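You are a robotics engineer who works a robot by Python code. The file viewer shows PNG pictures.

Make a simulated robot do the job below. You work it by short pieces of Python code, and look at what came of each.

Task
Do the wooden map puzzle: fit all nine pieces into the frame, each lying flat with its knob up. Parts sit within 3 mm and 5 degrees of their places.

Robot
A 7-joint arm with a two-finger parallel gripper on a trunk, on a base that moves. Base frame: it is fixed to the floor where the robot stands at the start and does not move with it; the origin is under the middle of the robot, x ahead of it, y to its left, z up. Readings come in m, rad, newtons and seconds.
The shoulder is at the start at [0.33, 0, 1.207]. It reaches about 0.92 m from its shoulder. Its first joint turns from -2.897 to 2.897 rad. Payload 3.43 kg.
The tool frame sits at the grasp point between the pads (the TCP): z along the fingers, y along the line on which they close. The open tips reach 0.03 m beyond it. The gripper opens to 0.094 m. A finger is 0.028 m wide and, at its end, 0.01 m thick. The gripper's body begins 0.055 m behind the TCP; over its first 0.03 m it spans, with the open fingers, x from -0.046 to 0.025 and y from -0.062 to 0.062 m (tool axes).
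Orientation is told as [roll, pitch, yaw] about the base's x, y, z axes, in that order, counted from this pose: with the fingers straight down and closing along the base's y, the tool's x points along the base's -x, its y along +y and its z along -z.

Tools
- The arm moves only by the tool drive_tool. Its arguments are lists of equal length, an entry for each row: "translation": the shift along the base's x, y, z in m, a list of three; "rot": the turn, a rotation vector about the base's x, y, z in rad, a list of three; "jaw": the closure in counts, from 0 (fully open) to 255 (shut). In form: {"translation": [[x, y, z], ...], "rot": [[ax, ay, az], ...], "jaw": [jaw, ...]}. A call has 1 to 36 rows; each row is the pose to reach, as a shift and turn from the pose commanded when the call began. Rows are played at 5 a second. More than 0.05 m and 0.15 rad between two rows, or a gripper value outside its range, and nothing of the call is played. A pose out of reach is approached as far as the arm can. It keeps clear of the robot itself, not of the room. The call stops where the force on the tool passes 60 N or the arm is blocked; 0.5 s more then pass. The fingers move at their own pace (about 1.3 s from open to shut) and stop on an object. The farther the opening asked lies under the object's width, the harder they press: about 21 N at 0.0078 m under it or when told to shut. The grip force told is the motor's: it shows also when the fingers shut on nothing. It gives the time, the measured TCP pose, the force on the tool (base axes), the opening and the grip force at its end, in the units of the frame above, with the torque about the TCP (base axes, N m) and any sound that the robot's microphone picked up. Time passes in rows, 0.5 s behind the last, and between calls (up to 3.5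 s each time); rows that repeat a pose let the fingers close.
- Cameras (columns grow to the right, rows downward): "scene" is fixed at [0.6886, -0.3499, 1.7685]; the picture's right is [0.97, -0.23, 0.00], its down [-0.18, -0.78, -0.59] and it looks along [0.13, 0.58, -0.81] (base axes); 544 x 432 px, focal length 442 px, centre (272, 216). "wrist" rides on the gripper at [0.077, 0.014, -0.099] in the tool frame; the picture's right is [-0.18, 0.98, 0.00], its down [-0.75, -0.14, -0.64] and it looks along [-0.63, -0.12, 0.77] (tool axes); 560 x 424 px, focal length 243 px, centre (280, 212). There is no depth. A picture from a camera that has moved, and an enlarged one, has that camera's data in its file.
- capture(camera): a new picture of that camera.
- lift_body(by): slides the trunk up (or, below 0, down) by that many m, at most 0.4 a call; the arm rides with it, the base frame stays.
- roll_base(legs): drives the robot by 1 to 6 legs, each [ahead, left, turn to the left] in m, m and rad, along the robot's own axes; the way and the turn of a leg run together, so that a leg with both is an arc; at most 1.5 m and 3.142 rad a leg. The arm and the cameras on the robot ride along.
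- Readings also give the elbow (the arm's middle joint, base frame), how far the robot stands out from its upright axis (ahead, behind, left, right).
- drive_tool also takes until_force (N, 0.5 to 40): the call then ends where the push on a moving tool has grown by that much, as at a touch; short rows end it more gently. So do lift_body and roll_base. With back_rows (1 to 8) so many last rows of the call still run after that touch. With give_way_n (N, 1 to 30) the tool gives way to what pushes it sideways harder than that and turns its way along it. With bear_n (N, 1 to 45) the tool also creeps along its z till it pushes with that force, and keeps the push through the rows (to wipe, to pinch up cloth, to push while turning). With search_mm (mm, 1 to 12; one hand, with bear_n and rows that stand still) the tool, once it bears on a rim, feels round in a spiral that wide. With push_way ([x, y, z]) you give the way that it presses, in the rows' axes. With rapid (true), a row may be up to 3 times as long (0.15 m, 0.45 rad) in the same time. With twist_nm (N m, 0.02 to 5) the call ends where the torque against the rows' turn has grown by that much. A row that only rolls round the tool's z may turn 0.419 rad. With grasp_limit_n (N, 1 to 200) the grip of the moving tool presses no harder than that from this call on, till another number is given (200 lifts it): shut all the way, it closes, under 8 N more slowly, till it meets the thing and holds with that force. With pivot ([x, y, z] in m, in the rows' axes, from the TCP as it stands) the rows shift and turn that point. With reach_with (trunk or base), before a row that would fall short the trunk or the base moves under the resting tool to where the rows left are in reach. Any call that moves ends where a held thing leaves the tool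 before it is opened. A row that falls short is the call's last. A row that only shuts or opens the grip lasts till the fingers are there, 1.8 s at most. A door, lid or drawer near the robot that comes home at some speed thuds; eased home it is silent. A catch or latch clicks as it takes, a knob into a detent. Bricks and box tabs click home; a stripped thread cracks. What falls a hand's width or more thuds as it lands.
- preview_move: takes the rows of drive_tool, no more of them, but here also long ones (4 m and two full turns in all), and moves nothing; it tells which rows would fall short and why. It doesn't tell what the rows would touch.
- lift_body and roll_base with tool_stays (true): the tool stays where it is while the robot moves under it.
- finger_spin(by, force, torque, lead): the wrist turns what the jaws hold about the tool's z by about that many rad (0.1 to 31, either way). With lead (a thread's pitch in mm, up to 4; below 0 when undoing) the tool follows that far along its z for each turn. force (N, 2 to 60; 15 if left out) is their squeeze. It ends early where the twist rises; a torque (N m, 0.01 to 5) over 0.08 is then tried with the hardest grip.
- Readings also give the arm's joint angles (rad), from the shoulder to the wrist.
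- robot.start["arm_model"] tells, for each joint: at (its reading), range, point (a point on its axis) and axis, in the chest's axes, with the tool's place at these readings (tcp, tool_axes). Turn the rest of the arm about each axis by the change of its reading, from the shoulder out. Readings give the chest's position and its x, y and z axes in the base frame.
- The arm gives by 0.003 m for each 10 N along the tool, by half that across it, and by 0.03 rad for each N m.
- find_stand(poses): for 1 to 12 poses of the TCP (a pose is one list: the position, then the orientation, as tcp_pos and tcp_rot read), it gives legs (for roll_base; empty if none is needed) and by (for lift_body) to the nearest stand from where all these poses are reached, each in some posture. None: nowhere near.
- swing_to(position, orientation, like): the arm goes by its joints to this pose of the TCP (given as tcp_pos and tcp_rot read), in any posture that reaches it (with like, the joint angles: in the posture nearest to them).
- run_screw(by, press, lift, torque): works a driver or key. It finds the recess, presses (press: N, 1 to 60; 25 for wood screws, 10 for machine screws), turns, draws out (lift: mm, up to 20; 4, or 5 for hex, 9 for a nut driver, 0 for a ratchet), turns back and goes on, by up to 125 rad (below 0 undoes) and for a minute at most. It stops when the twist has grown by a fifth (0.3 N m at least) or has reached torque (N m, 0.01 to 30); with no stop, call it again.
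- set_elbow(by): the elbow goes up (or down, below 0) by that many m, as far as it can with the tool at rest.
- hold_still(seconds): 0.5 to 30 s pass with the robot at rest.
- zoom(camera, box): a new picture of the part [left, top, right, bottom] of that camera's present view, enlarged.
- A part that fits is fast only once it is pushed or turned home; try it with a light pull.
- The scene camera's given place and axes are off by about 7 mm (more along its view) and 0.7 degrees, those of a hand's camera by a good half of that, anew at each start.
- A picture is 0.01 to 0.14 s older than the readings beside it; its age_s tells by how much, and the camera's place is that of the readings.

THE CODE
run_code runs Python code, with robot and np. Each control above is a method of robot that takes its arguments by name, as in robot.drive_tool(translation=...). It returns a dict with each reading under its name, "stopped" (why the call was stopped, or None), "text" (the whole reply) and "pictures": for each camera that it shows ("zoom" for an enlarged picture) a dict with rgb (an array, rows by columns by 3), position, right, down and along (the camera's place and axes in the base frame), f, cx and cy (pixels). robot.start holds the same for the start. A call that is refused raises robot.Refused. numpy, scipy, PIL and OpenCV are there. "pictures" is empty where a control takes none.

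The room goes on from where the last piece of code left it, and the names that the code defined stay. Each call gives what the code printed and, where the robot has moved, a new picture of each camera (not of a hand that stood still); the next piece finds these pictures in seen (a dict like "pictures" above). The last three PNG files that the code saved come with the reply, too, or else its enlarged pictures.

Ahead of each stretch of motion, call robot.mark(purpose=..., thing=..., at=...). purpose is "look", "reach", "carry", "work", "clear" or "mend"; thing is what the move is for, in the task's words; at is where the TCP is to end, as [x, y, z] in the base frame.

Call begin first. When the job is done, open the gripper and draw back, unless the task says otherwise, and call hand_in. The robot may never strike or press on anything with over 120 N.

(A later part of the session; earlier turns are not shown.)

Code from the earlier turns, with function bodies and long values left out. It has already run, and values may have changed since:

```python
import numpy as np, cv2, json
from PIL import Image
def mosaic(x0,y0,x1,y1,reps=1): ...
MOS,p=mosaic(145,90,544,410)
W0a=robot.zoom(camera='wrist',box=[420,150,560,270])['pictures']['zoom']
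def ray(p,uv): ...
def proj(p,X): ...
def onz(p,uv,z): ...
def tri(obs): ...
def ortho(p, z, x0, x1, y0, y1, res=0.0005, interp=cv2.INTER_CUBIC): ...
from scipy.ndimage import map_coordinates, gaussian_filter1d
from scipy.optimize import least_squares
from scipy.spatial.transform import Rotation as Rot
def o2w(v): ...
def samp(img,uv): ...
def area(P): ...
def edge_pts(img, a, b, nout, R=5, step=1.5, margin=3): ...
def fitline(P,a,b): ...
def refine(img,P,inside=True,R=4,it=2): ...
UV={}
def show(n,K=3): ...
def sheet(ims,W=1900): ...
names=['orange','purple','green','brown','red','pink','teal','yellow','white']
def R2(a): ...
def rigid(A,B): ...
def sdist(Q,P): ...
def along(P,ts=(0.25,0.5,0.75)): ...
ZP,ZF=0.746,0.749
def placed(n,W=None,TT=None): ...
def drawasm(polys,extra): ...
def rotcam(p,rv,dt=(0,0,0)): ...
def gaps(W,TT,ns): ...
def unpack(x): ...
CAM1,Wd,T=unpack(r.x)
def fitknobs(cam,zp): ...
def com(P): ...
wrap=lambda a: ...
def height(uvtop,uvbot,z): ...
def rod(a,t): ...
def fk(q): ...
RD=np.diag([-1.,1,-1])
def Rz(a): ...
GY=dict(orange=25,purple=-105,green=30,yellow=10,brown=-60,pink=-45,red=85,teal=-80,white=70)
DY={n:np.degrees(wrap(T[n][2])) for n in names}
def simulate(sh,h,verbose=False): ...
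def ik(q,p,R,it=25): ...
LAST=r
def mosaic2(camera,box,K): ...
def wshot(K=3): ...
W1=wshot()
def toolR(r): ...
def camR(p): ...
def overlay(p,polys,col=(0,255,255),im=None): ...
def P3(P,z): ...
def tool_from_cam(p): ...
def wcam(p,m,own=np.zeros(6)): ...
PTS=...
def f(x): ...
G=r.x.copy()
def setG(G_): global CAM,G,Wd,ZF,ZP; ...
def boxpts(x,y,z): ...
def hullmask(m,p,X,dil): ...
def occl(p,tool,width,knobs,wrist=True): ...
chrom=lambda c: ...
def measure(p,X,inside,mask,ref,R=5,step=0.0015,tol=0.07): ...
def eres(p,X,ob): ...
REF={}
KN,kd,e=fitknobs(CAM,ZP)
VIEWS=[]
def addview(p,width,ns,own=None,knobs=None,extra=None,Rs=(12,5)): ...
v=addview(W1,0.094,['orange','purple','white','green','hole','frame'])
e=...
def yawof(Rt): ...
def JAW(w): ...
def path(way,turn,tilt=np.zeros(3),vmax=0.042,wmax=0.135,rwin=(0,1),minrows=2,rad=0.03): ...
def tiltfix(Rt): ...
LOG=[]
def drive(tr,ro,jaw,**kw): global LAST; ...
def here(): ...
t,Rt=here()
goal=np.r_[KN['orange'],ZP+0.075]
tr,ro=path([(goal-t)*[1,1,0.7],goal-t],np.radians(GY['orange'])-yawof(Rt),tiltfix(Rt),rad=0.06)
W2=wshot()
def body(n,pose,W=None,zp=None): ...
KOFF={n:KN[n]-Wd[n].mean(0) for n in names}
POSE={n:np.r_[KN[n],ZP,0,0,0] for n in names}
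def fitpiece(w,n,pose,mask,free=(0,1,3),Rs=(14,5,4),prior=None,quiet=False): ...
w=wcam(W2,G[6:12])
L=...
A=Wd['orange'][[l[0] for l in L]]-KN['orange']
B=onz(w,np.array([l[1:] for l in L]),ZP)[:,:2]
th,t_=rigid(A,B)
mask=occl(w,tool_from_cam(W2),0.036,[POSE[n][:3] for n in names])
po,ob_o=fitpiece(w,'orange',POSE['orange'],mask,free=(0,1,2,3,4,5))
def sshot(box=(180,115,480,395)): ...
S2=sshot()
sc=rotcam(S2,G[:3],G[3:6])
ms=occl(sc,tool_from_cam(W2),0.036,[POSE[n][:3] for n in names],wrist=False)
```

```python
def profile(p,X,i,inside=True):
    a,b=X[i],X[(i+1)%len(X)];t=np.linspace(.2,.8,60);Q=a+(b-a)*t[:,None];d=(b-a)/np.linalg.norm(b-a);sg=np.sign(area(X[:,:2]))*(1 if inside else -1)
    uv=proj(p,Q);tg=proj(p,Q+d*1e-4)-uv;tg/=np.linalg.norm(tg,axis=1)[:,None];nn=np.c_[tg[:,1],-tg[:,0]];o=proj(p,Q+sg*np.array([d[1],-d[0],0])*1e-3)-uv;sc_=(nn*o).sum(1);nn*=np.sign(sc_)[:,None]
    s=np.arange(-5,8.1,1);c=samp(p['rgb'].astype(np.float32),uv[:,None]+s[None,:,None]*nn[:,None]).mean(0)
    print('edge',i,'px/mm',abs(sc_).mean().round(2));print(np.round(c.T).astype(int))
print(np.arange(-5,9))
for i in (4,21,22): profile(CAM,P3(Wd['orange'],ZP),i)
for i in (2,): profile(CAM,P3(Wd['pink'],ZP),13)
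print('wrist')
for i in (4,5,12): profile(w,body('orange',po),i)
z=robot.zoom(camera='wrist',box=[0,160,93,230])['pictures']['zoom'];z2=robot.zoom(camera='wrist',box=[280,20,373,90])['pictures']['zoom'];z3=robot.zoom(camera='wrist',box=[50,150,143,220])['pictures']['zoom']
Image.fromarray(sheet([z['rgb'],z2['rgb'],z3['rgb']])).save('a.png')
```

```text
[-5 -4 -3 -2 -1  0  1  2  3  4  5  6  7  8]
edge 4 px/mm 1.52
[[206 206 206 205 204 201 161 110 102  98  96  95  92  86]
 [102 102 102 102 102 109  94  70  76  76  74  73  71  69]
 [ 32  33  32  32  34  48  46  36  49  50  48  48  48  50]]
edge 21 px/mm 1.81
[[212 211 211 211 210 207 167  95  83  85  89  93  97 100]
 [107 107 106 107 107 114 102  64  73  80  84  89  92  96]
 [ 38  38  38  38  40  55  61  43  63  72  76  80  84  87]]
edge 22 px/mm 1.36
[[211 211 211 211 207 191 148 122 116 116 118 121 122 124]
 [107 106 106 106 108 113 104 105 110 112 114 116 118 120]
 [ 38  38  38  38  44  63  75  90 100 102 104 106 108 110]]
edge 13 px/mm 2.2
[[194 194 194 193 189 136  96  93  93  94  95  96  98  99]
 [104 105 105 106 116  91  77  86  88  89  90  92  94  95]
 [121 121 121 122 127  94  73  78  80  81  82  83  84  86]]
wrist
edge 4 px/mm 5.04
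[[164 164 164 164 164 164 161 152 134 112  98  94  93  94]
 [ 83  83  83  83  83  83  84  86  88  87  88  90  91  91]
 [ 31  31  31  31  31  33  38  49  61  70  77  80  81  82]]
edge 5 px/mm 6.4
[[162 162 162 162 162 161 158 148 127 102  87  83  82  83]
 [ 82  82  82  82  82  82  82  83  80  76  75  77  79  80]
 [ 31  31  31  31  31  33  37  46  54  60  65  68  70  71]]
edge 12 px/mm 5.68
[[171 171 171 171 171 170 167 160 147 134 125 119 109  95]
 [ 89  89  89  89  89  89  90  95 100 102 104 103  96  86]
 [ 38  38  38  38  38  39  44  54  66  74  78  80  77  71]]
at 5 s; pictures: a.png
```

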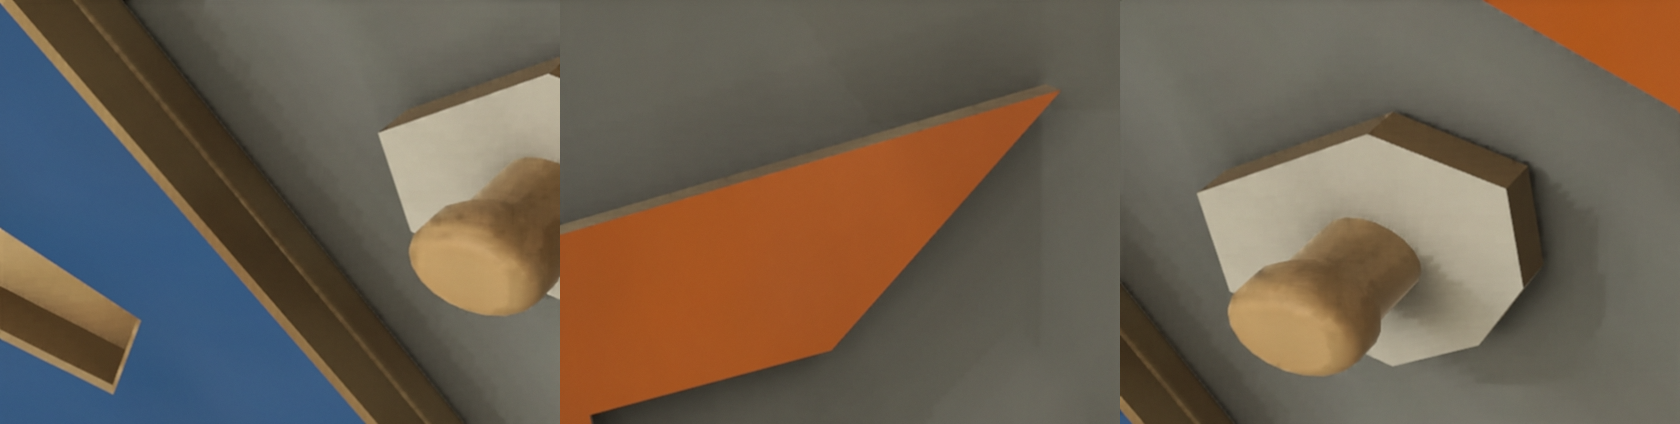

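```python
def measure(p,X,inside,mask,ref,R=5,step=0.0015,tol=0.07,marg=0.002):
    img=p.get('flt')
    if img is None: img=p['rgb'].astype(np.float32)
    H,W=img.shape[:2];s=np.arange(-R-3,R+.01,.25);I=[];TT=[];U=[]
    sg=np.sign(area(X[:,:2]))*(1 if inside else -1)
    for i in range(len(X)):
        a,b=X[i],X[(i+1)%len(X)];L=np.linalg.norm(b-a);t=np.linspace(marg/L,1-marg/L,max(2,int((L-2*marg)/step)))
        Q=a+(b-a)*t[:,None];ok=(Q-p['position'])@p['along']>0.03;Q=Q[ok];t=t[ok]
        if not len(t): continue
        d=(b-a)/L;uv=proj(p,Q);tg=proj(p,Q+d*1e-4)-uv;tg/=np.linalg.norm(tg,axis=1)[:,None]
        nn=np.c_[tg[:,1],-tg[:,0]];o=proj(p,Q+sg*np.array([d[1],-d[0],0])*1e-4)-uv;nn*=np.sign((nn*o).sum(1))[:,None]
        ok=(uv[:,0]>R+4)&(uv[:,0]<W-R-4)&(uv[:,1]>R+4)&(uv[:,1]<H-R-4);uv,nn,t=uv[ok],nn[ok],t[ok]
        if not len(t): continue
        ok=mask[uv[:,1].astype(int),uv[:,0].astype(int)]==0;uv,nn,t=uv[ok],nn[ok],t[ok]
        if not len(t): continue
        g_=(uv[:,None]+s[None,:,None]*nn[:,None]-.5).astype(np.float32)
        c=cv2.remap(img,g_[...,0],g_[...,1],cv2.INTER_LINEAR);ci=c[:,:8].mean(1)
        g=np.linalg.norm(gaussian_filter1d(c,2.2,order=1,axis=1),axis=-1)
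        for k in range(len(t)):
            gk=g[k]
            if np.linalg.norm(chrom(ci[k])-ref)>tol or gk.max()<1.0: continue
            j=np.where((gk[1:-1]>=gk[:-2])&(gk[1:-1]>gk[2:])&(gk[1:-1]>0.4*gk[8:].max()))[0]+1;j=j[j>=8]
            if not len(j): continue
            j=j[0];off=0.5*(gk[j-1]-gk[j+1])/(gk[j-1]-2*gk[j]+gk[j+1])
            I.append(i);TT.append(t[k]);U.append(uv[k]+(s[j]+off*.25)*nn[k])
    return np.array(I,int),np.array(TT),np.array(U).reshape(-1,2)
cam=dict(CAM);cam['flt']=CAM['rgb'].astype(np.float32)
m0=occl(CAM,(np.array([0,0,0.5]),RD),0.09,[np.r_[KN[n],ZP] for n in names],wrist=False);m0=cv2.erode(m0,np.ones((9,9),np.uint8))
# a further corner on red's inner border
P=UV['red'];UV['red']=np.insert(P,4,P[3]*0.5+P[4]*0.5,axis=0)
for n in UV:
    P=UV[n].copy();z=ZP if n in names else ZF
    for it in range(3):
        I,t_,U=measure(cam,onz(CAM,P,z),n!='hole',m0,REF[n],R=3.5,step=0.0005,marg=0.0012,tol=0.09)
        Ls=[fitline(U[I==i],P[i],P[(i+1)%len(P)]) for i in range(len(P))]
        for i in range(len(P)):
            A=np.eye(2)*0.002;bb=A@P[i]
            for m,d,_ in (Ls[i-1],Ls[i]):
                nn=np.array([d[1],-d[0]]);A=A+np.outer(nn,nn);bb=bb+nn*(nn@m)
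            P[i]=np.linalg.solve(A,bb)
    print(n,np.round([l[2] for l in Ls],2),'grow px',round((abs(area(P))-abs(area(UV[n])))/np.linalg.norm(P-np.roll(P,1,0),axis=1).sum(),2));UV[n]=P
setG(G);KOFF={n:KN[n]-Wd[n].mean(0) for n in names}
po,ob_o=fitpiece(w,'orange',POSE['orange'],mask,free=(0,1,2,3,4,5))
pw,ob_w=fitpiece(w,'white',POSE['white'],mask)
# assembly
Hs=lambda P:onz(CAM,proj(CAM1,P3(P,0.749)),ZF)[:,:2]
T={n:np.r_[Hs(T[n][None,:2])[0],T[n][2]] for n in names}
def unpack(x):
    cam=rotcam(CAM,[x[27],x[28],0]);W={n:onz(cam,UV[n],ZP if n in names else ZF+x[31])[:,:2] for n in UV}
    return cam,W,{n:x[3*i:3*i+3] for i,n in enumerate(names)}
def f(x):
    cam,W,TT=unpack(x);g,kd=gaps(W,TT,names)
    F=W['frame'];L=np.linalg.norm(F-np.roll(F,1,0),axis=1)
    return np.r_[(g-np.where(kd,x[29],x[30])),L[0]-L[2],L[1]-L[3],np.linalg.norm(F[0]-F[2])-np.linalg.norm(F[1]-F[3]),x[31]*0.1]*1000
r=least_squares(f,np.r_[np.concatenate([T[n] for n in names]),0,0,.002,.0013,0],loss='soft_l1',f_scale=0.1,x_scale=np.r_[[.001,.001,.02]*9,.005,.005,.001,.001,.001])
print(r.x[27:]*1000,np.std(r.fun),np.abs(r.fun).max(),r.fun[-4:])
cov=np.linalg.inv(r.jac.T@r.jac)*np.var(r.fun);print(np.sqrt(np.diag(cov))[27:]*1000)
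```

```text
orange [0.1  0.06 0.07 0.1  0.13 0.09 0.1  0.09 0.07 0.07 0.06 0.07 0.06 0.06 0.05 0.06 0.06 0.05 0.08 0.09 0.04 0.09 0.11] grow px 0.87
purple [0.1  0.12 0.08 0.09 0.11 0.07 0.08 0.05 0.3  0.1  0.11 0.06 0.13 0.06 0.19] grow px 0.01
teal [0.1  0.08 0.08 0.1  0.1  0.12 0.07 0.08 0.04 0.1  0.05 0.05] grow px 0.44
brown [0.15 0.04 0.06 0.09 0.1  0.08 0.09 0.11 0.09 0.13 0.19 0.09 0.12] grow px 0.0
yellow [0.09 0.06 0.11 0.08 0.04 0.06 0.13 0.09 0.   0.08 0.12 0.1  0.09 0.15] grow px 1.25
red [0.06 0.05 0.04 0.05 0.05 0.08 0.11 0.11 0.11 0.05 0.06] grow px 0.4
pink [0.1  0.11 0.08 0.14 0.1  0.1  0.06 0.13 0.05 0.11 0.12 0.06 0.09 0.13 0.1  0.08] grow px -0.14
green [0.08 0.08 0.11 0.14 0.05 0.16 0.08 0.08 0.06 0.1  0.13 0.1  0.06 0.05 0.09 0.07] grow px 0.86
white [0.12 0.12 0.05 0.11 0.13 0.09 0.05] grow px -0.2
hole [0.14 0.09 0.1  0.08 0.2  0.1  0.07 0.12 0.14 0.11 0.06 0.12 0.02 0.11 0.12 0.06 0.07 0.04 0.07 0.15 0.13 0.06 0.08 0.07 0.04 0.08 0.1  0.13 0.11 0.08 0.07
 0.07 0.06 0.06 0.09 0.05 0.1  0.17 0.14] grow px 0.0
les [0.07 0.02 0.11 0.1  0.04 0.09 0.06] grow px -0.02
frame [0.19 0.08 0.09 0.17] grow px 0.01
orange [ 0.7327  0.5595  0.7644  0.027   0.0051 -0.0005] n 308 edges 19 mad 0.17 bias -0.32
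white [0.8118 0.4681 0.7627 0.0031 0.     0.    ] n 57 edges 6 mad 0.07 bias 0.72
[-0.9912 -4.7273  1.9525  1.0194  1.7542] 0.1136491313829229 1.0791525950235072 [-0.0448  0.0456  0.0361  0.1754]
[0.2512 0.2833 0.0224 0.0384 0.378 ]
at 5 s; pictures: none, as the robot has not moved
```

```python
ASM=r.x.copy();TILT=Rot.from_matrix(Rot.from_rotvec([ASM[27],ASM[28],0]).as_matrix()@Rot.from_rotvec(G[:3]).as_matrix()).as_matrix()[2];DZ0=G[13]+ASM[31]
_,Wa,Ta=unpack(ASM)
v1=addview(W1,0.094,['orange','purple','white','green','hole','frame'])
v2=addview(W2,0.036,['white','hole','frame','red','yellow'],knobs=[POSE[n][:3] for n in names],Rs=(16,8,5))
print({n:len(o[0]) for n,o in v2['obs'].items()})
q,ob_os=fitpiece(sc,'orange',POSE['orange'],ms,Rs=(8,4))
VIEWS=[v1,v2]
def BA(sp=0.0005,sr=0.0015):
    nv=len(VIEWS)
    def f(x,split=False):
        cam=rotcam(MOS,x[:3],x[3:6]);X={n:onz(cam,UV[n],x[12]+(0 if n in names else x[13])) for n in UV};out=[]
        for k,v in enumerate(VIEWS):
            w=wcam(v['p'],x[6:12],x[17+6*k:23+6*k])
            out.append(np.concatenate([eres(w,X[n],o) for n,o in v['obs'].items()])/2)
            if k==1:
                B=body('orange',np.r_[x[14:16],x[12],x[16],0,0],{'orange':X['orange'][:,:2]})
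                out.append(eres(w,B,ob_o)/2);out.append(eres(rotcam(S2,x[:3],x[3:6]),B,ob_os)/1)
        if split: return out
        w=wcam(W0a,x[6:12])
        for n,i,u,v in PTS[1][1]: out.append((proj(w,X[n][i])-[u,v])/4)
        own=x[17:].reshape(nv,6)
        e=np.concatenate(out);e=np.sign(e)*np.sqrt(2*0.25*(np.sqrt(1+e*e/0.25)-1))
        return np.r_[e,x[:3]/.008,x[3:6]/.007,x[6:9]/.007,x[9:12]/.003,(x[13]-DZ0)/.0006,(Rot.from_rotvec(x[:3]).as_matrix()[2]-TILT)[:2]/.0004,own[:,:3].ravel()/sr,own[:,3:].ravel()/sp]
    x0=np.r_[G,OM,np.concatenate([v['own'] for v in VIEWS])]
    r=least_squares(f,x0,x_scale=.001)
    print('G',r.x[:14]*1000);print('sd',np.sqrt(np.diag(np.linalg.inv(r.jac.T@r.jac)))[:14]*1000);print('own',r.x[17:].reshape(-1,6)*1000);print('mad px',[round(float(np.median(np.abs(o)))*2,2) for o in f(r.x,True)])
    return r.x
OM=POSE['orange'][[0,1,3]]
x=BA()
```

```text
view own [ 0.5422  0.3216 -2.7298  0.7873  0.2091 -0.967 ] n 914 mad 0.41
view own [-8.9058 -5.7681  2.9694  3.237  -3.3314 -9.6988] n 171 mad 0.41
{'white': 43, 'hole': 39, 'frame': 58, 'red': 17, 'yellow': 8}
orange [0.7328 0.5595 0.7627 0.0253 0.     0.    ] n 179 edges 11 mad 0.09 bias 0.02
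G [  5.0395  -2.3037   8.6625  -2.3696   5.0943  -0.1642   0.6511  -5.2615   9.0658   1.3785   0.5737  -0.0097 766.6726   5.9332]
sd [0.3558 0.353  2.823  2.7454 3.4241 3.6726 1.0959 1.2637 2.6668 1.0935 1.1139 2.7921 3.0825 0.0736]
own [[ 0.0569  0.4929 -0.7738  0.0129  0.0769  0.289 ]
 [-0.0829 -0.2767  0.6134 -0.073  -0.0953 -0.37  ]]
mad px [0.22, 0.14, 0.09, 0.19]
at 5 s; pictures: none, as the robot has not moved
```

```python
ims=[]
for p,wd in ((W1,0.0938),(W2,0.0359)):
    w=wcam(p,x[6:12]);t,Rt=tool_from_cam(p)
    for s in(-1,1):
        c=proj(w,t+Rt@np.array([0.0136,s*wd/2,0.028]));c0=c.astype(int)-[50,30];print(c,c0)
        im=cv2.resize(p['rgb'][c0[1]:c0[1]+130,c0[0]:c0[0]+100],None,fx=5,fy=5,interpolation=cv2.INTER_CUBIC)
        im=np.clip(im.astype(float)*1.6,0,255).astype(np.uint8)
        for yy in(wd/2,wd/2+.01):
            Q=proj(w,t+np.array([[.014,s*yy,0],[.014,s*yy,.03],[-.014,s*yy,.03],[-.014,s*yy,0]])@Rt.T)
            cv2.polylines(im,[((Q-c0)*5).astype(np.int32)],False,(255,255,0),1,cv2.LINE_AA)
        ims.append(im)
Image.fromarray(sheet(ims,2000)).save('a.png')
```

```text
[599.6356 513.9206] [549 483]
[1078.6875  428.2713] [1028  398]
[739.1875 488.9684] [689 458]
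[922.2667 456.2318] [872 426]
at 5 s; pictures: a.png
```

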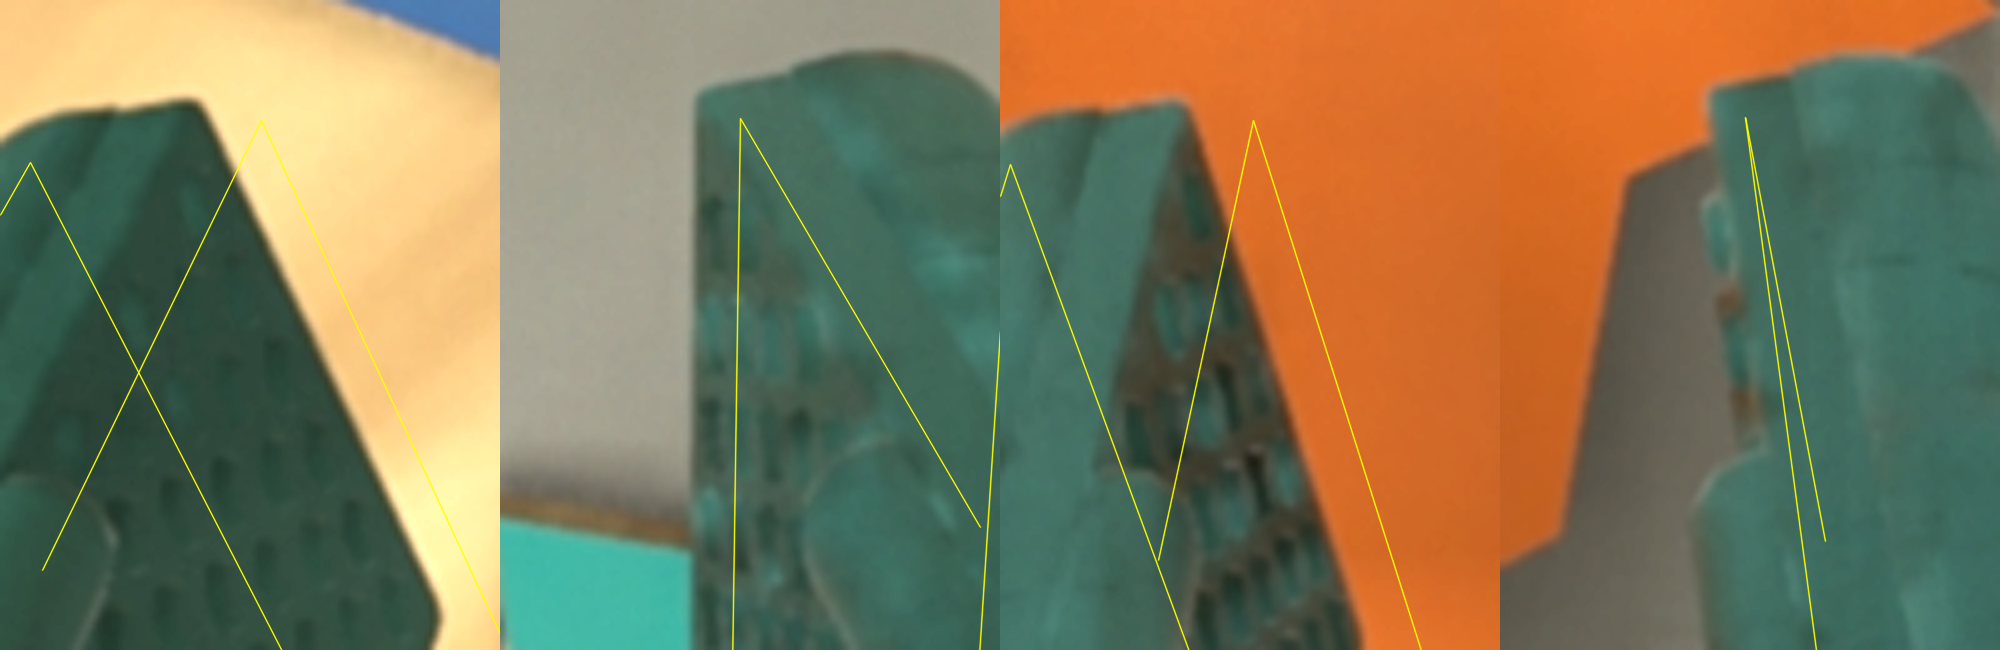

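```python
FT=[(W1,1,-1,.0938,589,502.4),(W1,1,1,.0938,1067,416),(W2,1,-1,.036,726.4,477.6),(W2,1,1,.036,913.4,444),(W1,-1,-1,.0938,637.4,604)]
def BA(sp=0.0005,sr=0.0015):
    nv=len(VIEWS)
    def f(x,split=False):
        cam=rotcam(MOS,x[:3],x[3:6]);X={n:onz(cam,UV[n],x[12]+(0 if n in names else x[13])) for n in UV};out=[]
        for k,v in enumerate(VIEWS):
            w=wcam(v['p'],x[6:12],x[20+6*k:26+6*k])
            out.append(np.concatenate([eres(w,X[n],o) for n,o in v['obs'].items()])/2)
            if k==1:
                B=body('orange',np.r_[x[14:16],x[12],x[16],0,0],{'orange':X['orange'][:,:2]})
                out.append(eres(w,B,ob_o)/2);out.append(eres(rotcam(S2,x[:3],x[3:6]),B,ob_os)/1)
        if split: return out
        w=wcam(W0a,x[6:12])
        for n,i,u,v in PTS[1][1]: out.append((proj(w,X[n][i])-[u,v])/4)
        own=x[20:].reshape(nv,6)
        e=np.concatenate(out);e=np.sign(e)*np.sqrt(2*0.25*(np.sqrt(1+e*e/0.25)-1));ft=[]
        for p,sx,sy,wd,u,v in FT:
            t,Rt=tool_from_cam(p);ft+=list(proj(wcam(p,x[6:12]),t+Rt@np.array([sx*(.014+x[17]),sy*(wd/2+x[18]),.03+x[19]]))-[u,v])
        return np.r_[e,ft,x[17:20]/.0006,x[:3]/.008,x[3:6]/.007,x[6:9]/.007,x[9:12]/.003,(x[13]-DZ0)/.0006,(Rot.from_rotvec(x[:3]).as_matrix()[2]-TILT)[:2]/.0004,own[:,:3].ravel()/sr,own[:,3:].ravel()/sp]
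    x0=np.r_[G,OM,0,0,0,np.concatenate([v['own'] for v in VIEWS])]
    r=least_squares(f,x0,x_scale=.001)
    print('G',r.x[:20]*1000);print('sd',np.sqrt(np.diag(np.linalg.inv(r.jac.T@r.jac)))[:14]*1000);print('own',np.round(r.x[20:].reshape(-1,6)*1000,2));print('mad px',[round(float(np.median(np.abs(o)))*2,2) for o in f(r.x,True)])
    return r.x
def adopt(x):
    global OM,KN,KOFF,T,Wa,Ta,GOAL
    setG(x[:14]);OM=x[14:17]
    for k,v in enumerate(VIEWS): v['own']=x[20+6*k:26+6*k]
    KN,kd,e=fitknobs(CAM,ZP);KOFF={n:KN[n]-Wd[n].mean(0) for n in names}
    A=np.linalg.lstsq(np.c_[Wa['hole'],np.ones(39)],Wd['hole'],rcond=None)[0]
    x0=np.concatenate([np.r_[np.r_[Ta[n][:2],1]@A,Ta[n][2]] for n in names])
    def f(y):
        g,kd=gaps(Wd,{n:y[3*i:3*i+3] for i,n in enumerate(names)},names);return (g-np.where(kd,y[27],y[28]))*1000
    r=least_squares(f,np.r_[x0,.002,.001],loss='soft_l1',f_scale=0.1,x_scale=np.r_[[.001,.001,.02]*9,.001,.001])
    T={n:r.x[3*i:3*i+3] for i,n in enumerate(names)};Wa,Ta=Wd,T
    GOAL={n:np.r_[R2(T[n][2])@KOFF[n]+T[n][:2],ZF,np.radians(DY[n])+wrap(T[n][2]-np.radians(DY[n])),0,0] for n in names}
    print('gaps',r.x[27:]*1000,np.std(r.fun),'knob',kd)
x=BA();adopt(x)
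POSE={n:np.r_[KN[n],ZP,0,0,0] for n in names};POSE['orange']=np.r_[OM[:2],ZP,OM[2],0,0]
w=wcam(W2,G[6:12]);po,_=fitpiece(w,'orange',POSE['orange'],mask,free=(0,1,2,3,4,5));print(POSE['orange'])
for n in names: print(n,GOAL[n])
```

```text
G [  5.0606  -2.2927  10.116    0.1405   5.2866   2.4197   0.6306  -5.2082   7.6903  -0.0913   2.4369  -1.2343 767.3882   5.9553 732.5091 562.7604  24.818
  -0.655    0.6164   0.0662]
sd [0.3553 0.3529 2.1096 1.9803 3.2409 2.7806 1.0406 1.2513 1.8769 0.4528 0.2228 0.8968 1.365  0.0727]
own [[ 0.07  0.89 -0.7  -0.51  0.47  0.48]
 [-0.16 -0.33  0.61  0.42 -0.43 -0.53]]
mad px [0.23, 0.14, 0.09, 0.19]
gaps [1.951  1.0477] 0.11350810445700467 knob [0.0064 0.0081 0.0196]
orange [0.7319 0.5634 0.768  0.0243 0.0001 0.0003] n 304 edges 19 mad 0.09 bias -0.14
[0.7325 0.5628 0.7674 0.0248 0.     0.    ]
orange [ 0.8549  0.2977  0.7733 -1.7463  0.      0.    ]
purple [0.7447 0.3121 0.7733 2.7908 0.     0.    ]
green [ 0.8193  0.1673  0.7733 -0.9849  0.      0.    ]
brown [0.931  0.0992 0.7733 1.7278 0.     0.    ]
red [ 1.0455  0.1671  0.7733 -3.1864  0.      0.    ]
pink [0.9562 0.234  0.7733 2.2068 0.     0.    ]
teal [0.9994 0.127  0.7733 2.5286 0.     0.    ]
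yellow [ 0.9099  0.1841  0.7733 -1.2715  0.      0.    ]
white [ 0.9821  0.1729  0.7733 -2.571   0.      0.    ]
at 5 s; pictures: none, as the robot has not moved
```

```python
def here2():
    t,Rt=here();R2_=toolR(LAST)
    return (t+np.array(LAST['tcp_pos']))/2,Rot.from_matrix([Rt,R2_]).mean().as_matrix()
def look_piece(n,pose,free=(0,1,2,3,4,5),Rs=(24,12,5,4)):
    p=wshot();w=wcam(p,G[6:12]);mask=occl(w,tool_from_cam(p),LAST['width'],[pose[:3]])
    q,ob=fitpiece(w,n,pose,mask,free=free,Rs=Rs,prior=[.005,.005,.002,.05,.02,.02])
    t,Rt=tool_from_cam(p);Rp=Rot.from_rotvec([q[4],q[5],0]).as_matrix()@Rz(q[3])
    print('  in tool mm',Rt.T@(q[:3]-t)*1000,'rot',Rot.from_matrix(RD@Rt.T@Rp).as_euler('zyx'))
    return p,q,ob
t,Rt=here2();n='orange';k=(po[:2]+POSE[n][:2])/2;goal=np.r_[k,ZP+0.0342]
robot.mark(purpose='reach',thing='orange puzzle piece',at=goal.tolist())
tr,ro=path([(goal-t)*[1,1,0.05],goal-t],0,tiltfix(Rt),vmax=0.025,rad=0.018)
drive(tr,ro,157);print(goal)
W3,q3,ob3=look_piece(n,POSE[n])
t,Rt=here();d=Rt.T@(q3[:3]-t)
if abs(d[0])<.004 and abs(d[1])<.003 and len(ob3[0])>100:
    drive(np.zeros((1,3)),np.zeros((1,3)),255)
    W4,q4,ob4=look_piece(n,q3)
```

```text
t 6.6 stop None tcp [0.7336 0.5618 0.7985] [0.001 0.001 0.435] | cam [0.7328 0.5622 0.7985] [-0.0018 -0.0016  0.4343] 
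  F [-0.9 -1.1 -1.2] M [-0.01  0.02  0.02] w 0.0359 grip 0.0 q [ 0.48 -0.87 -1.59  1.82 -0.89 -1.74  0.24] []
[0.7322 0.5631 0.8016]
orange [ 0.7328  0.5632  0.7668  0.0253 -0.0006 -0.0022] n 256 edges 14 mad 0.13 bias -0.12
  in tool mm [-0.3572  0.9127 31.7452] rot [-0.409  -0.0001  0.0003]
t 7.5 stop None tcp [0.7319 0.5612 0.7988] [0.001 0.001 0.435] | cam [0.7331 0.5612 0.7977] [-0.0012  0.0007  0.4359] 
  F [ 0.3 -0.2  0.5] M [-0.05  0.02 -0.02] w 0.0149 grip 20.9 q [ 0.48 -0.88 -1.6   1.82 -0.89 -1.74  0.24] []
orange [ 0.7333  0.5614  0.7651  0.0268 -0.0011 -0.    ] n 265 edges 14 mad 0.12 bias -0.07
  in tool mm [-0.2604  0.1128 32.5416] rot [-0.4091 -0.0003  0.0002]
at 8 s; pictures: scene, wrist, 138_zoom.png, 139_zoom.png, 140_zoom.png
```

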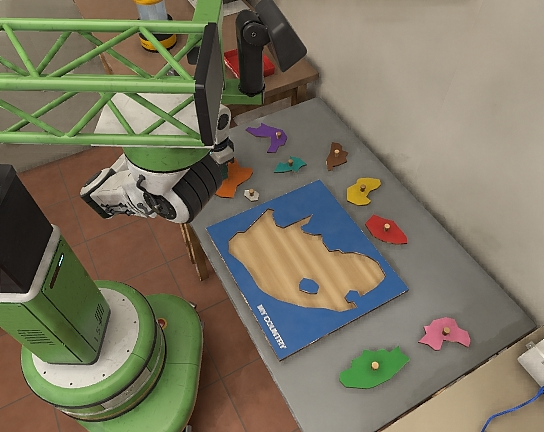

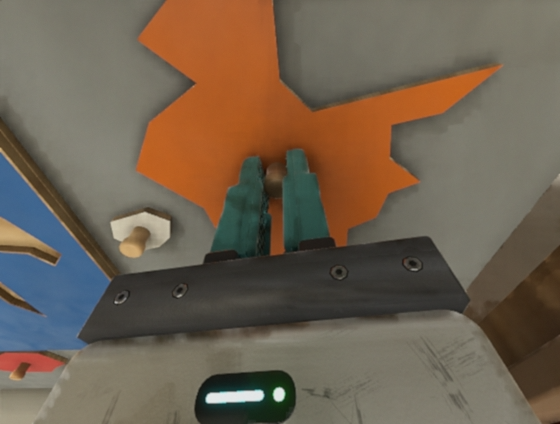

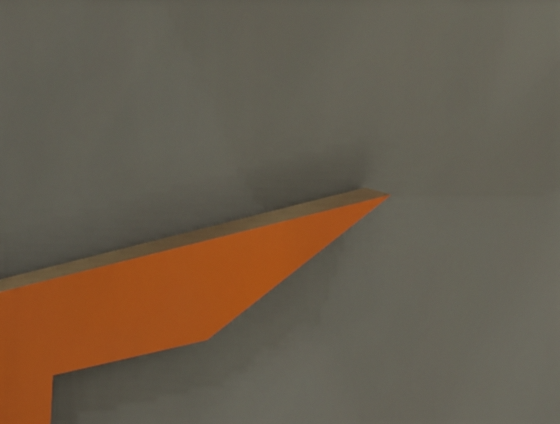

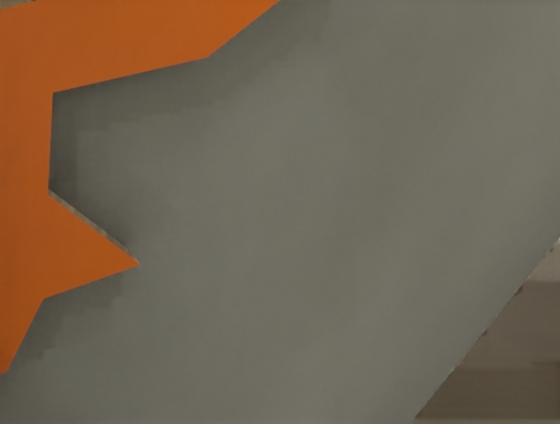

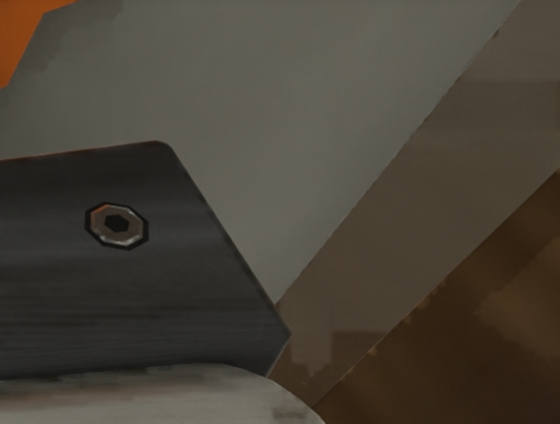

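```python
CP=np.array([0.7329,0.5620,0.7990]);CR=Rz(0.4353)@RD
_drive=drive
def drive(tr,ro,jaw,**kw):
    global CP,CR
    r=_drive(tr,ro,jaw,**kw)
    if r['stopped']: CP,CR=here2()
    else: CP=CP+tr[-1];CR=Rot.from_rotvec(ro[-1]).as_matrix()@CR
    print('  cmd',CP,Rot.from_matrix(CR@RD.T).as_euler('xyz'));return r
def poseR(q): return Rot.from_rotvec([q[4],q[5],0]).as_matrix()@Rz(q[3])
def topose(p,R,near=0):
    z=R[:,2];tv=np.cross([0,0,1],z);M=Rot.from_rotvec(tv).as_matrix().T@R;a=np.arctan2(M[1,0],M[0,0])
    return np.r_[p,near+wrap(a-near),tv[:2]]
def inhand(p,q):
    t,Rt=tool_from_cam(p);return Rt.T@(q[:3]-t),Rt.T@poseR(q)
def toolfor(q,H):
    Rt=poseR(q)@H[1].T;return q[:3]-Rt@H[0],Rt
def plan_carry(n,H,q,hover=0.010,lift=0.062):
    g=GOAL[n].copy();g[2]+=hover;tg,Rg=toolfor(g,H)
    turn=g[3]-q[3];turn+=wrap(yawof(Rg)-yawof(CR)-turn)
    tilt=Rot.from_matrix(Rz(-turn)@Rg@CR.T).as_rotvec();d=tg-CP
    Lh=np.linalg.norm(d[:2]);Lt=Lh+2*lift-d[2]-0.02
    tr,ro=path([[0,0,lift],[d[0],d[1],lift],d+[0,0,0.003]],turn,tilt,rwin=(0.03/Lt,1-0.022/Lt),rad=0.03)
    tr=np.r_[tr,[d+[0,0,0.001]],[d]];ro=np.r_[ro,ro[-1:],ro[-1:]]
    print(len(tr),'rows, turn',np.degrees(turn).round(1),'tilt',tilt,'max step',np.linalg.norm(np.diff(tr,axis=0),axis=1).max(),np.linalg.norm(np.diff(ro,axis=0),axis=1).max())
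    txt=robot.preview_move(translation=tr.tolist(),rot=ro.tolist(),jaw=[255]*len(tr))['text'];print(txt)
    return tr,ro,tg-[0,0,hover],txt.startswith('every row')
H=inhand(W4,q4)
tr,ro,at,ok=plan_carry('orange',H,q4);print(np.c_[tr,ro[:,2]])
if ok:
    robot.mark(purpose='carry',thing='orange puzzle piece',at=at.tolist());drive(tr,ro,255)
```

```text
20 rows, turn -101.6 tilt [-0.0003  0.0002  0.    ] max step 0.023907122849275052 0.1313098721106047
every row is in reach
[[ 0.      0.      0.0065  0.    ]
 [ 0.      0.      0.0253 -0.0024]
 [ 0.0009 -0.0021  0.0461 -0.0917]
 [ 0.0081 -0.0175  0.0608 -0.2203]
 [ 0.018  -0.0391  0.062  -0.3516]
 [ 0.028  -0.0608  0.062  -0.4829]
 [ 0.0381 -0.0825  0.062  -0.6142]
 [ 0.0481 -0.1042  0.062  -0.7455]
 [ 0.0581 -0.1259  0.062  -0.8768]
 [ 0.0681 -0.1476  0.062  -1.0081]
 [ 0.0781 -0.1693  0.062  -1.1394]
 [ 0.0881 -0.191   0.062  -1.2708]
 [ 0.0982 -0.2128  0.062  -1.4021]
 [ 0.1082 -0.2345  0.062  -1.5334]
 [ 0.1177 -0.2551  0.0582 -1.6613]
 [ 0.1218 -0.2639  0.0436 -1.7562]
 [ 0.1218 -0.2641  0.0258 -1.7725]
 [ 0.1218 -0.2641  0.0199 -1.7725]
 [ 0.1218 -0.2641  0.0179 -1.7725]
 [ 0.1218 -0.2641  0.0169 -1.7725]]
t 11.9 stop None tcp [0.8544 0.2986 0.8163] [ 0.001 -0.001 -1.332] | cam [0.8542 0.3002 0.8145] [ 0.001  -0.0013 -1.3326] 
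  F [-0.2  1.2 -1.8] M [-0.03  0.    0.  ] w 0.0149 grip 21.0 q [ 0.95 -0.99 -1.23  2.3  -0.92 -1.73  0.92] []
  cmd [0.8547 0.2979 0.8159] [-0.0002  0.0003 -1.3372]
at 12 s; pictures: scene, wrist
```

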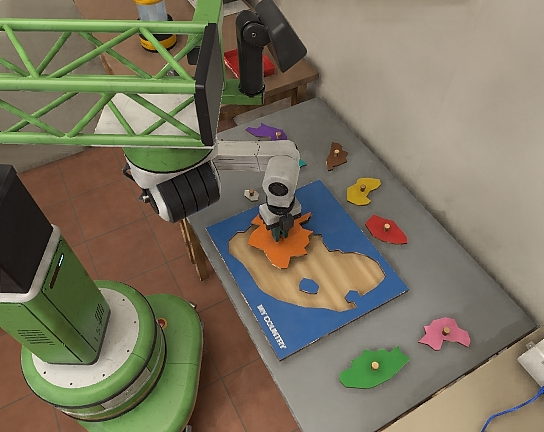

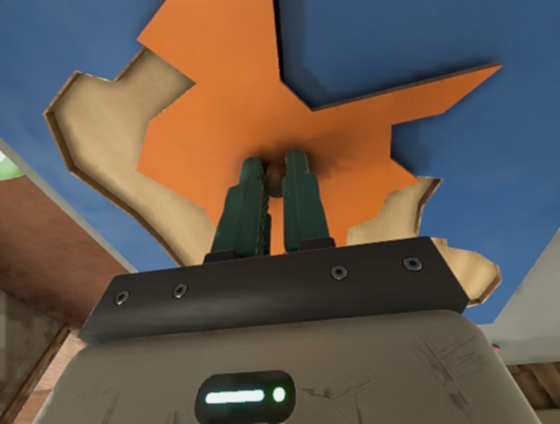

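```python
PLACED=[];FP=np.zeros(3);FC=Wd['hole'].mean(0)
def fr(n,fp=None):
    fp=FP if fp is None else fp;return P3((Wd[n]-FC)@R2(fp[2]).T+FC+fp[:2],ZF)
def goalof(n):
    g=GOAL[n].copy();g[:2]=R2(FP[2])@(g[:2]-FC)+FC+FP[:2];g[3]+=FP[2];return g
def polymask(p,X,dil=9,th=0.006):
    m=np.zeros(p['rgb'].shape[:2],np.uint8)
    for dz in np.linspace(0,th,4):
        Q=proj(p,X-[0,0,dz]).astype(np.int32);cv2.fillPoly(m,[Q],1);cv2.polylines(m,[Q],True,1,2*dil)
    return m
def scene_frame(held=None,box=(200,172,416,364)):
    global FP
    S=mosaic2('scene',box,6);sc=rotcam(S,G[:3],G[3:6]);sc['flt']=sc['rgb'].astype(np.float32)
    ms=occl(sc,(CP,CR),LAST['width'],[POSE[n][:3] for n in PLACED],wrist=False);m2=ms|polymask(sc,held,5) if held is not None else ms
    for R in(10,4):
        obs={n:measure(sc,fr(n),n!='hole',m2,REF[n],R=R,step=.003) for n in('hole','les','frame')}
        r=least_squares(lambda x:np.concatenate([eres(sc,fr(n,x),o) for n,o in obs.items()]),FP,loss='cauchy',f_scale=R/8,x_scale=.001);FP=r.x
    print('frame shift mm/mrad',np.round(FP*1000,2),'n',len(r.fun),'mad',np.median(np.abs(r.fun)).round(2))
    return sc,ms,m2
def clear(n,q):
    P=body(n,np.r_[q[:4],0,0])[:,:2];Q=along(P,(0,.25,.5,.75));o={}
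    o['frame']=min(-sdist(Q,fr('hole')[:,:2]).max(),sdist(Q,fr('les')[:,:2]).min(),sdist(np.r_[fr('hole'),fr('les')][:,:2],P).min())-0.00092
    for m in PLACED:
        if m!=n:
            B=body(m,POSE[m])[:,:2];d=min(sdist(Q,B).min(),sdist(B,P).min())
            if d<.006:o[m]=d
    return {k:round(float(v)*1000,2) for k,v in o.items()}
def hover(n,H,pic=True):
    p=wshot();t,Rt=tool_from_cam(p);w=wcam(p,G[6:12]);g=goalof(n)
    q=topose(t+Rt@H[0],Rt@H[1],g[3]);mg=occl(w,(t,Rt),LAST['width'],[q[:3]])
    q,ob=fitpiece(w,n,q,mg,free=range(6),Rs=(20,8,4),prior=[.005,.005,.002,.05,.02,.02],quiet=True);H2=inhand(p,q)
    print('slip mm',np.round((H2[0]-H[0])*1000,2),'mrad',np.round(Rot.from_matrix(H2[1]@H[1].T).as_rotvec()*1000,1),'n',len(ob[0]),'mad',np.median(np.abs(eres(w,body(n,q),ob))).round(2))
    mg|=polymask(w,body(n,q));sc,ms,m2=scene_frame(body(n,q));g=goalof(n)
    X={k:fr(k) for k in('hole','les','frame')};X.update({m:body(m,POSE[m]) for m in PLACED if m!=n})
    pf=dict(p);pf['flt']=p['rgb'].astype(np.float32);own=np.zeros(6)
    def qof(o):
        Ro=Rot.from_rotvec(o[:3]).as_matrix();return topose(w['position']+o[3:]+Ro@(q[:3]-w['position']),Ro@poseR(q),g[3])
    for R in(16,7,4):
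        w2=wcam(pf,G[6:12],own);mk=mg|occl(w2,(t,Rt),LAST['width'],[POSE[m][:3] for m in PLACED if m!=n])
        obs={k:measure(w2,X[k],k!='hole',mk,REF[k],R=R,step=.005 if k=='frame' else .002) for k in X}
        fw=lambda o:np.concatenate([eres(wcam(p,G[6:12],o),X[k],obs[k]) for k in X]+[o/.004])
        r=least_squares(fw,own,loss='cauchy',f_scale=R/8,x_scale=.001);own=r.x
    qw=qof(own);print('wrist: off mm/mrad',np.round((qw-g)*1000,2),'n',len(r.fun),'mad',np.median(np.abs(r.fun)).round(2),'own',np.round(own*1000,1))
    qs,obs_=fitpiece(sc,n,qw,ms,Rs=(6,4),quiet=True);print('scene: off mm/mrad',np.round((qs-g)*1000,2),'n',len(obs_[0]))
    r=least_squares(lambda o:np.r_[fw(o),eres(sc,body(n,qof(o)),obs_)*1.5],own,loss='cauchy',f_scale=.5,x_scale=.001);own=r.x;qj=qof(own)
    print('joint: off mm/mrad',np.round((qj-g)*1000,2),'clear',clear(n,qj))
    if pic:
        im=overlay(wcam(p,G[6:12],own),list(X.values())+[body(n,qj)]);c=proj(sc,qj[:3]).astype(int)
        Image.fromarray(cv2.resize(im,None,fx=.6,fy=.6,interpolation=cv2.INTER_AREA)).save('a.png')
    return qj,H2
qj,H=hover('orange',H)
```

```text
slip mm [0.   0.05 0.08] mrad [ 0.3  1.5 -0.2] n 261 mad 0.11
frame shift mm/mrad [ 0.04  0.02 -0.  ] n 755 mad 0.11
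wrist: off mm/mrad [-1.19  3.11 10.66  3.91 -0.73 -0.48] n 180 mad 0.12 own [-0.9  0.4 -0.8 -0.7  1.   2.1]
scene: off mm/mrad [-1.14  3.23 10.66  5.19 -0.73 -0.48] n 215
joint: off mm/mrad [-1.12  3.2  10.66  4.19 -1.09  0.02] clear {'frame': -3.31}
at 12 s; pictures: a.png
```

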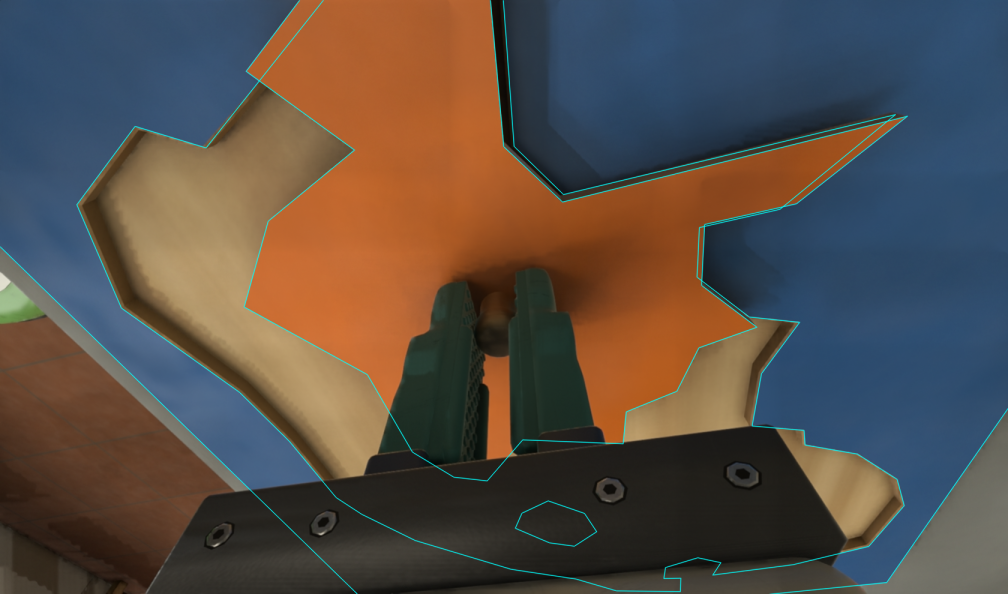

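```python
def nudge(n,q,ztop,gain=1.0,rows=2,bias=(0,0),**kw):
    g=goalof(n);d=np.r_[(g[:2]+np.array(bias)-q[:2])*gain,g[2]+ztop-q[2]];rv=np.r_[-q[4],-q[5],g[3]-q[3]]*gain
    s=np.linspace(0,1,rows+1)[1:,None];print('nudge',np.round(d*1000,2),np.round(rv*1000,1))
    return drive(s*d,s*rv,255,**kw)
nudge('orange',qj,0.008,gain=0.8)
qj,H=hover('orange',H,pic=False)
```

```text
nudge [ 0.9  -2.56 -2.66] [ 0.9 -0.  -3.4]
t 12.7 stop None tcp [0.8573 0.2955 0.8136] [-0.001 -0.002 -1.34 ] | cam [0.8554 0.2952 0.8131] [-0.     -0.005  -1.3418] 
  F [ 0.3 -0.6 -1.3] M [-0.04  0.03  0.  ] w 0.0149 grip 20.6 q [ 0.96 -0.98 -1.22  2.3  -0.91 -1.73  0.92] []
  cmd [0.8556 0.2954 0.8132] [-0.      0.0011 -1.3405]
slip mm [-0.   -0.   -0.01] mrad [-0.  -0.1  0.1] n 263 mad 0.11
frame shift mm/mrad [ 0.04  0.02 -0.01] n 756 mad 0.11
wrist: off mm/mrad [ 0.39 -0.52  7.84 -4.85 -2.62 -0.1 ] n 258 mad 0.19 own [ 1.2  0.7 -0.4 -0.2  2.2  0.8]
scene: off mm/mrad [ 0.36 -0.48  7.84 -3.41 -2.62 -0.1 ] n 213
joint: off mm/mrad [ 0.39 -0.51  7.85 -4.79 -2.53 -0.11] clear {'frame': -0.83}
at 13 s; pictures: scene, wrist, 187_zoom.png, 188_zoom.png, 189_zoom.png
```

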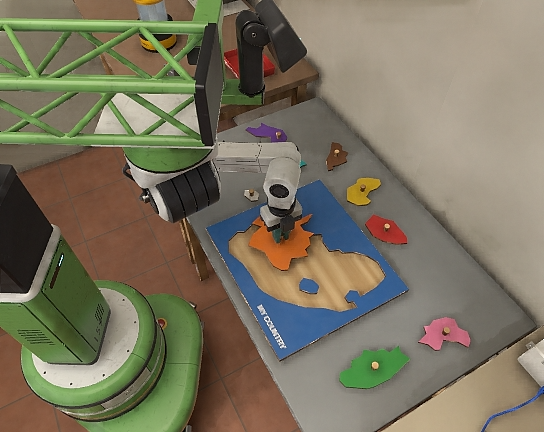

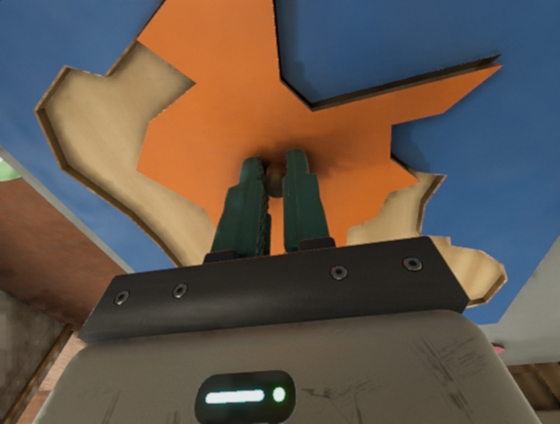

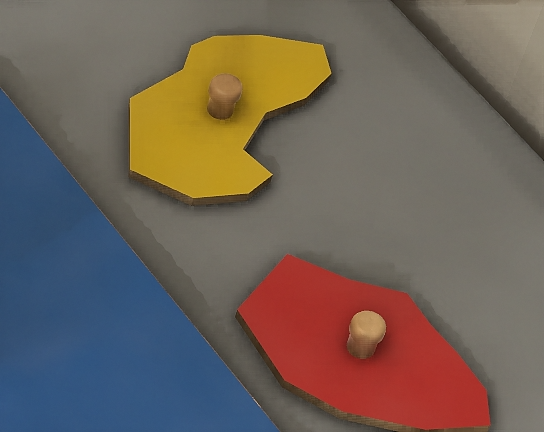

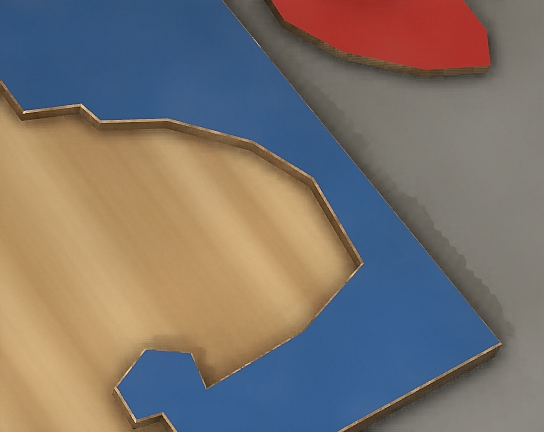

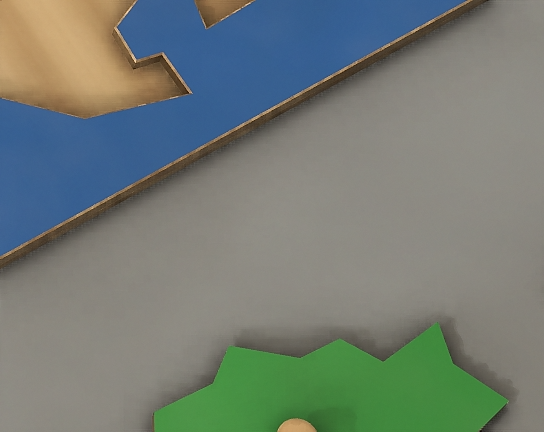

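```python
print({n:clear(n,goalof(n)) for n in names})
nudge('orange',qj,0.0068,gain=1.0,rows=1)
qj,H=hover('orange',H,pic=True)
```

```text
{'orange': {'frame': 0.33}, 'purple': {'frame': 0.37}, 'green': {'frame': 0.98}, 'brown': {'frame': 0.78}, 'red': {'frame': 0.95}, 'pink': {'frame': 0.98}, 'teal': {'frame': 0.49}, 'yellow': {'frame': 0.98}, 'white': {'frame': 39.59}}
nudge [-0.39  0.51 -1.05] [2.5 0.1 4.8]
t 13.4 stop None tcp [0.856  0.296  0.8123] [ 0.005  0.005 -1.331] | cam [0.8558 0.2961 0.8119] [ 0.0039  0.0036 -1.3318] 
  F [ 0.1 -0.8 -0.9] M [ 0.   -0.01  0.  ] w 0.0149 grip 20.4 q [ 0.96 -0.98 -1.22  2.3  -0.9  -1.73  0.92] []
  cmd [0.8552 0.2959 0.8122] [ 0.0005  0.0036 -1.3357]
slip mm [-0.01  0.01  0.03] mrad [ 0.2 -0.  -0. ] n 256 mad 0.12
frame shift mm/mrad [0.04 0.02 0.  ] n 756 mad 0.11
wrist: off mm/mrad [ 0.65  0.44  6.77  3.85  6.8  -2.15] n 211 mad 0.17 own [ 1.4  0.2 -1.7 -0.4  2.   1. ]
scene: off mm/mrad [ 0.71  0.64  6.77  5.38  6.8  -2.15] n 212
joint: off mm/mrad [ 0.75  0.53  6.8   4.23  6.83 -1.57] clear {'frame': -0.24}
at 13 s; pictures: scene, wrist, a.png
```

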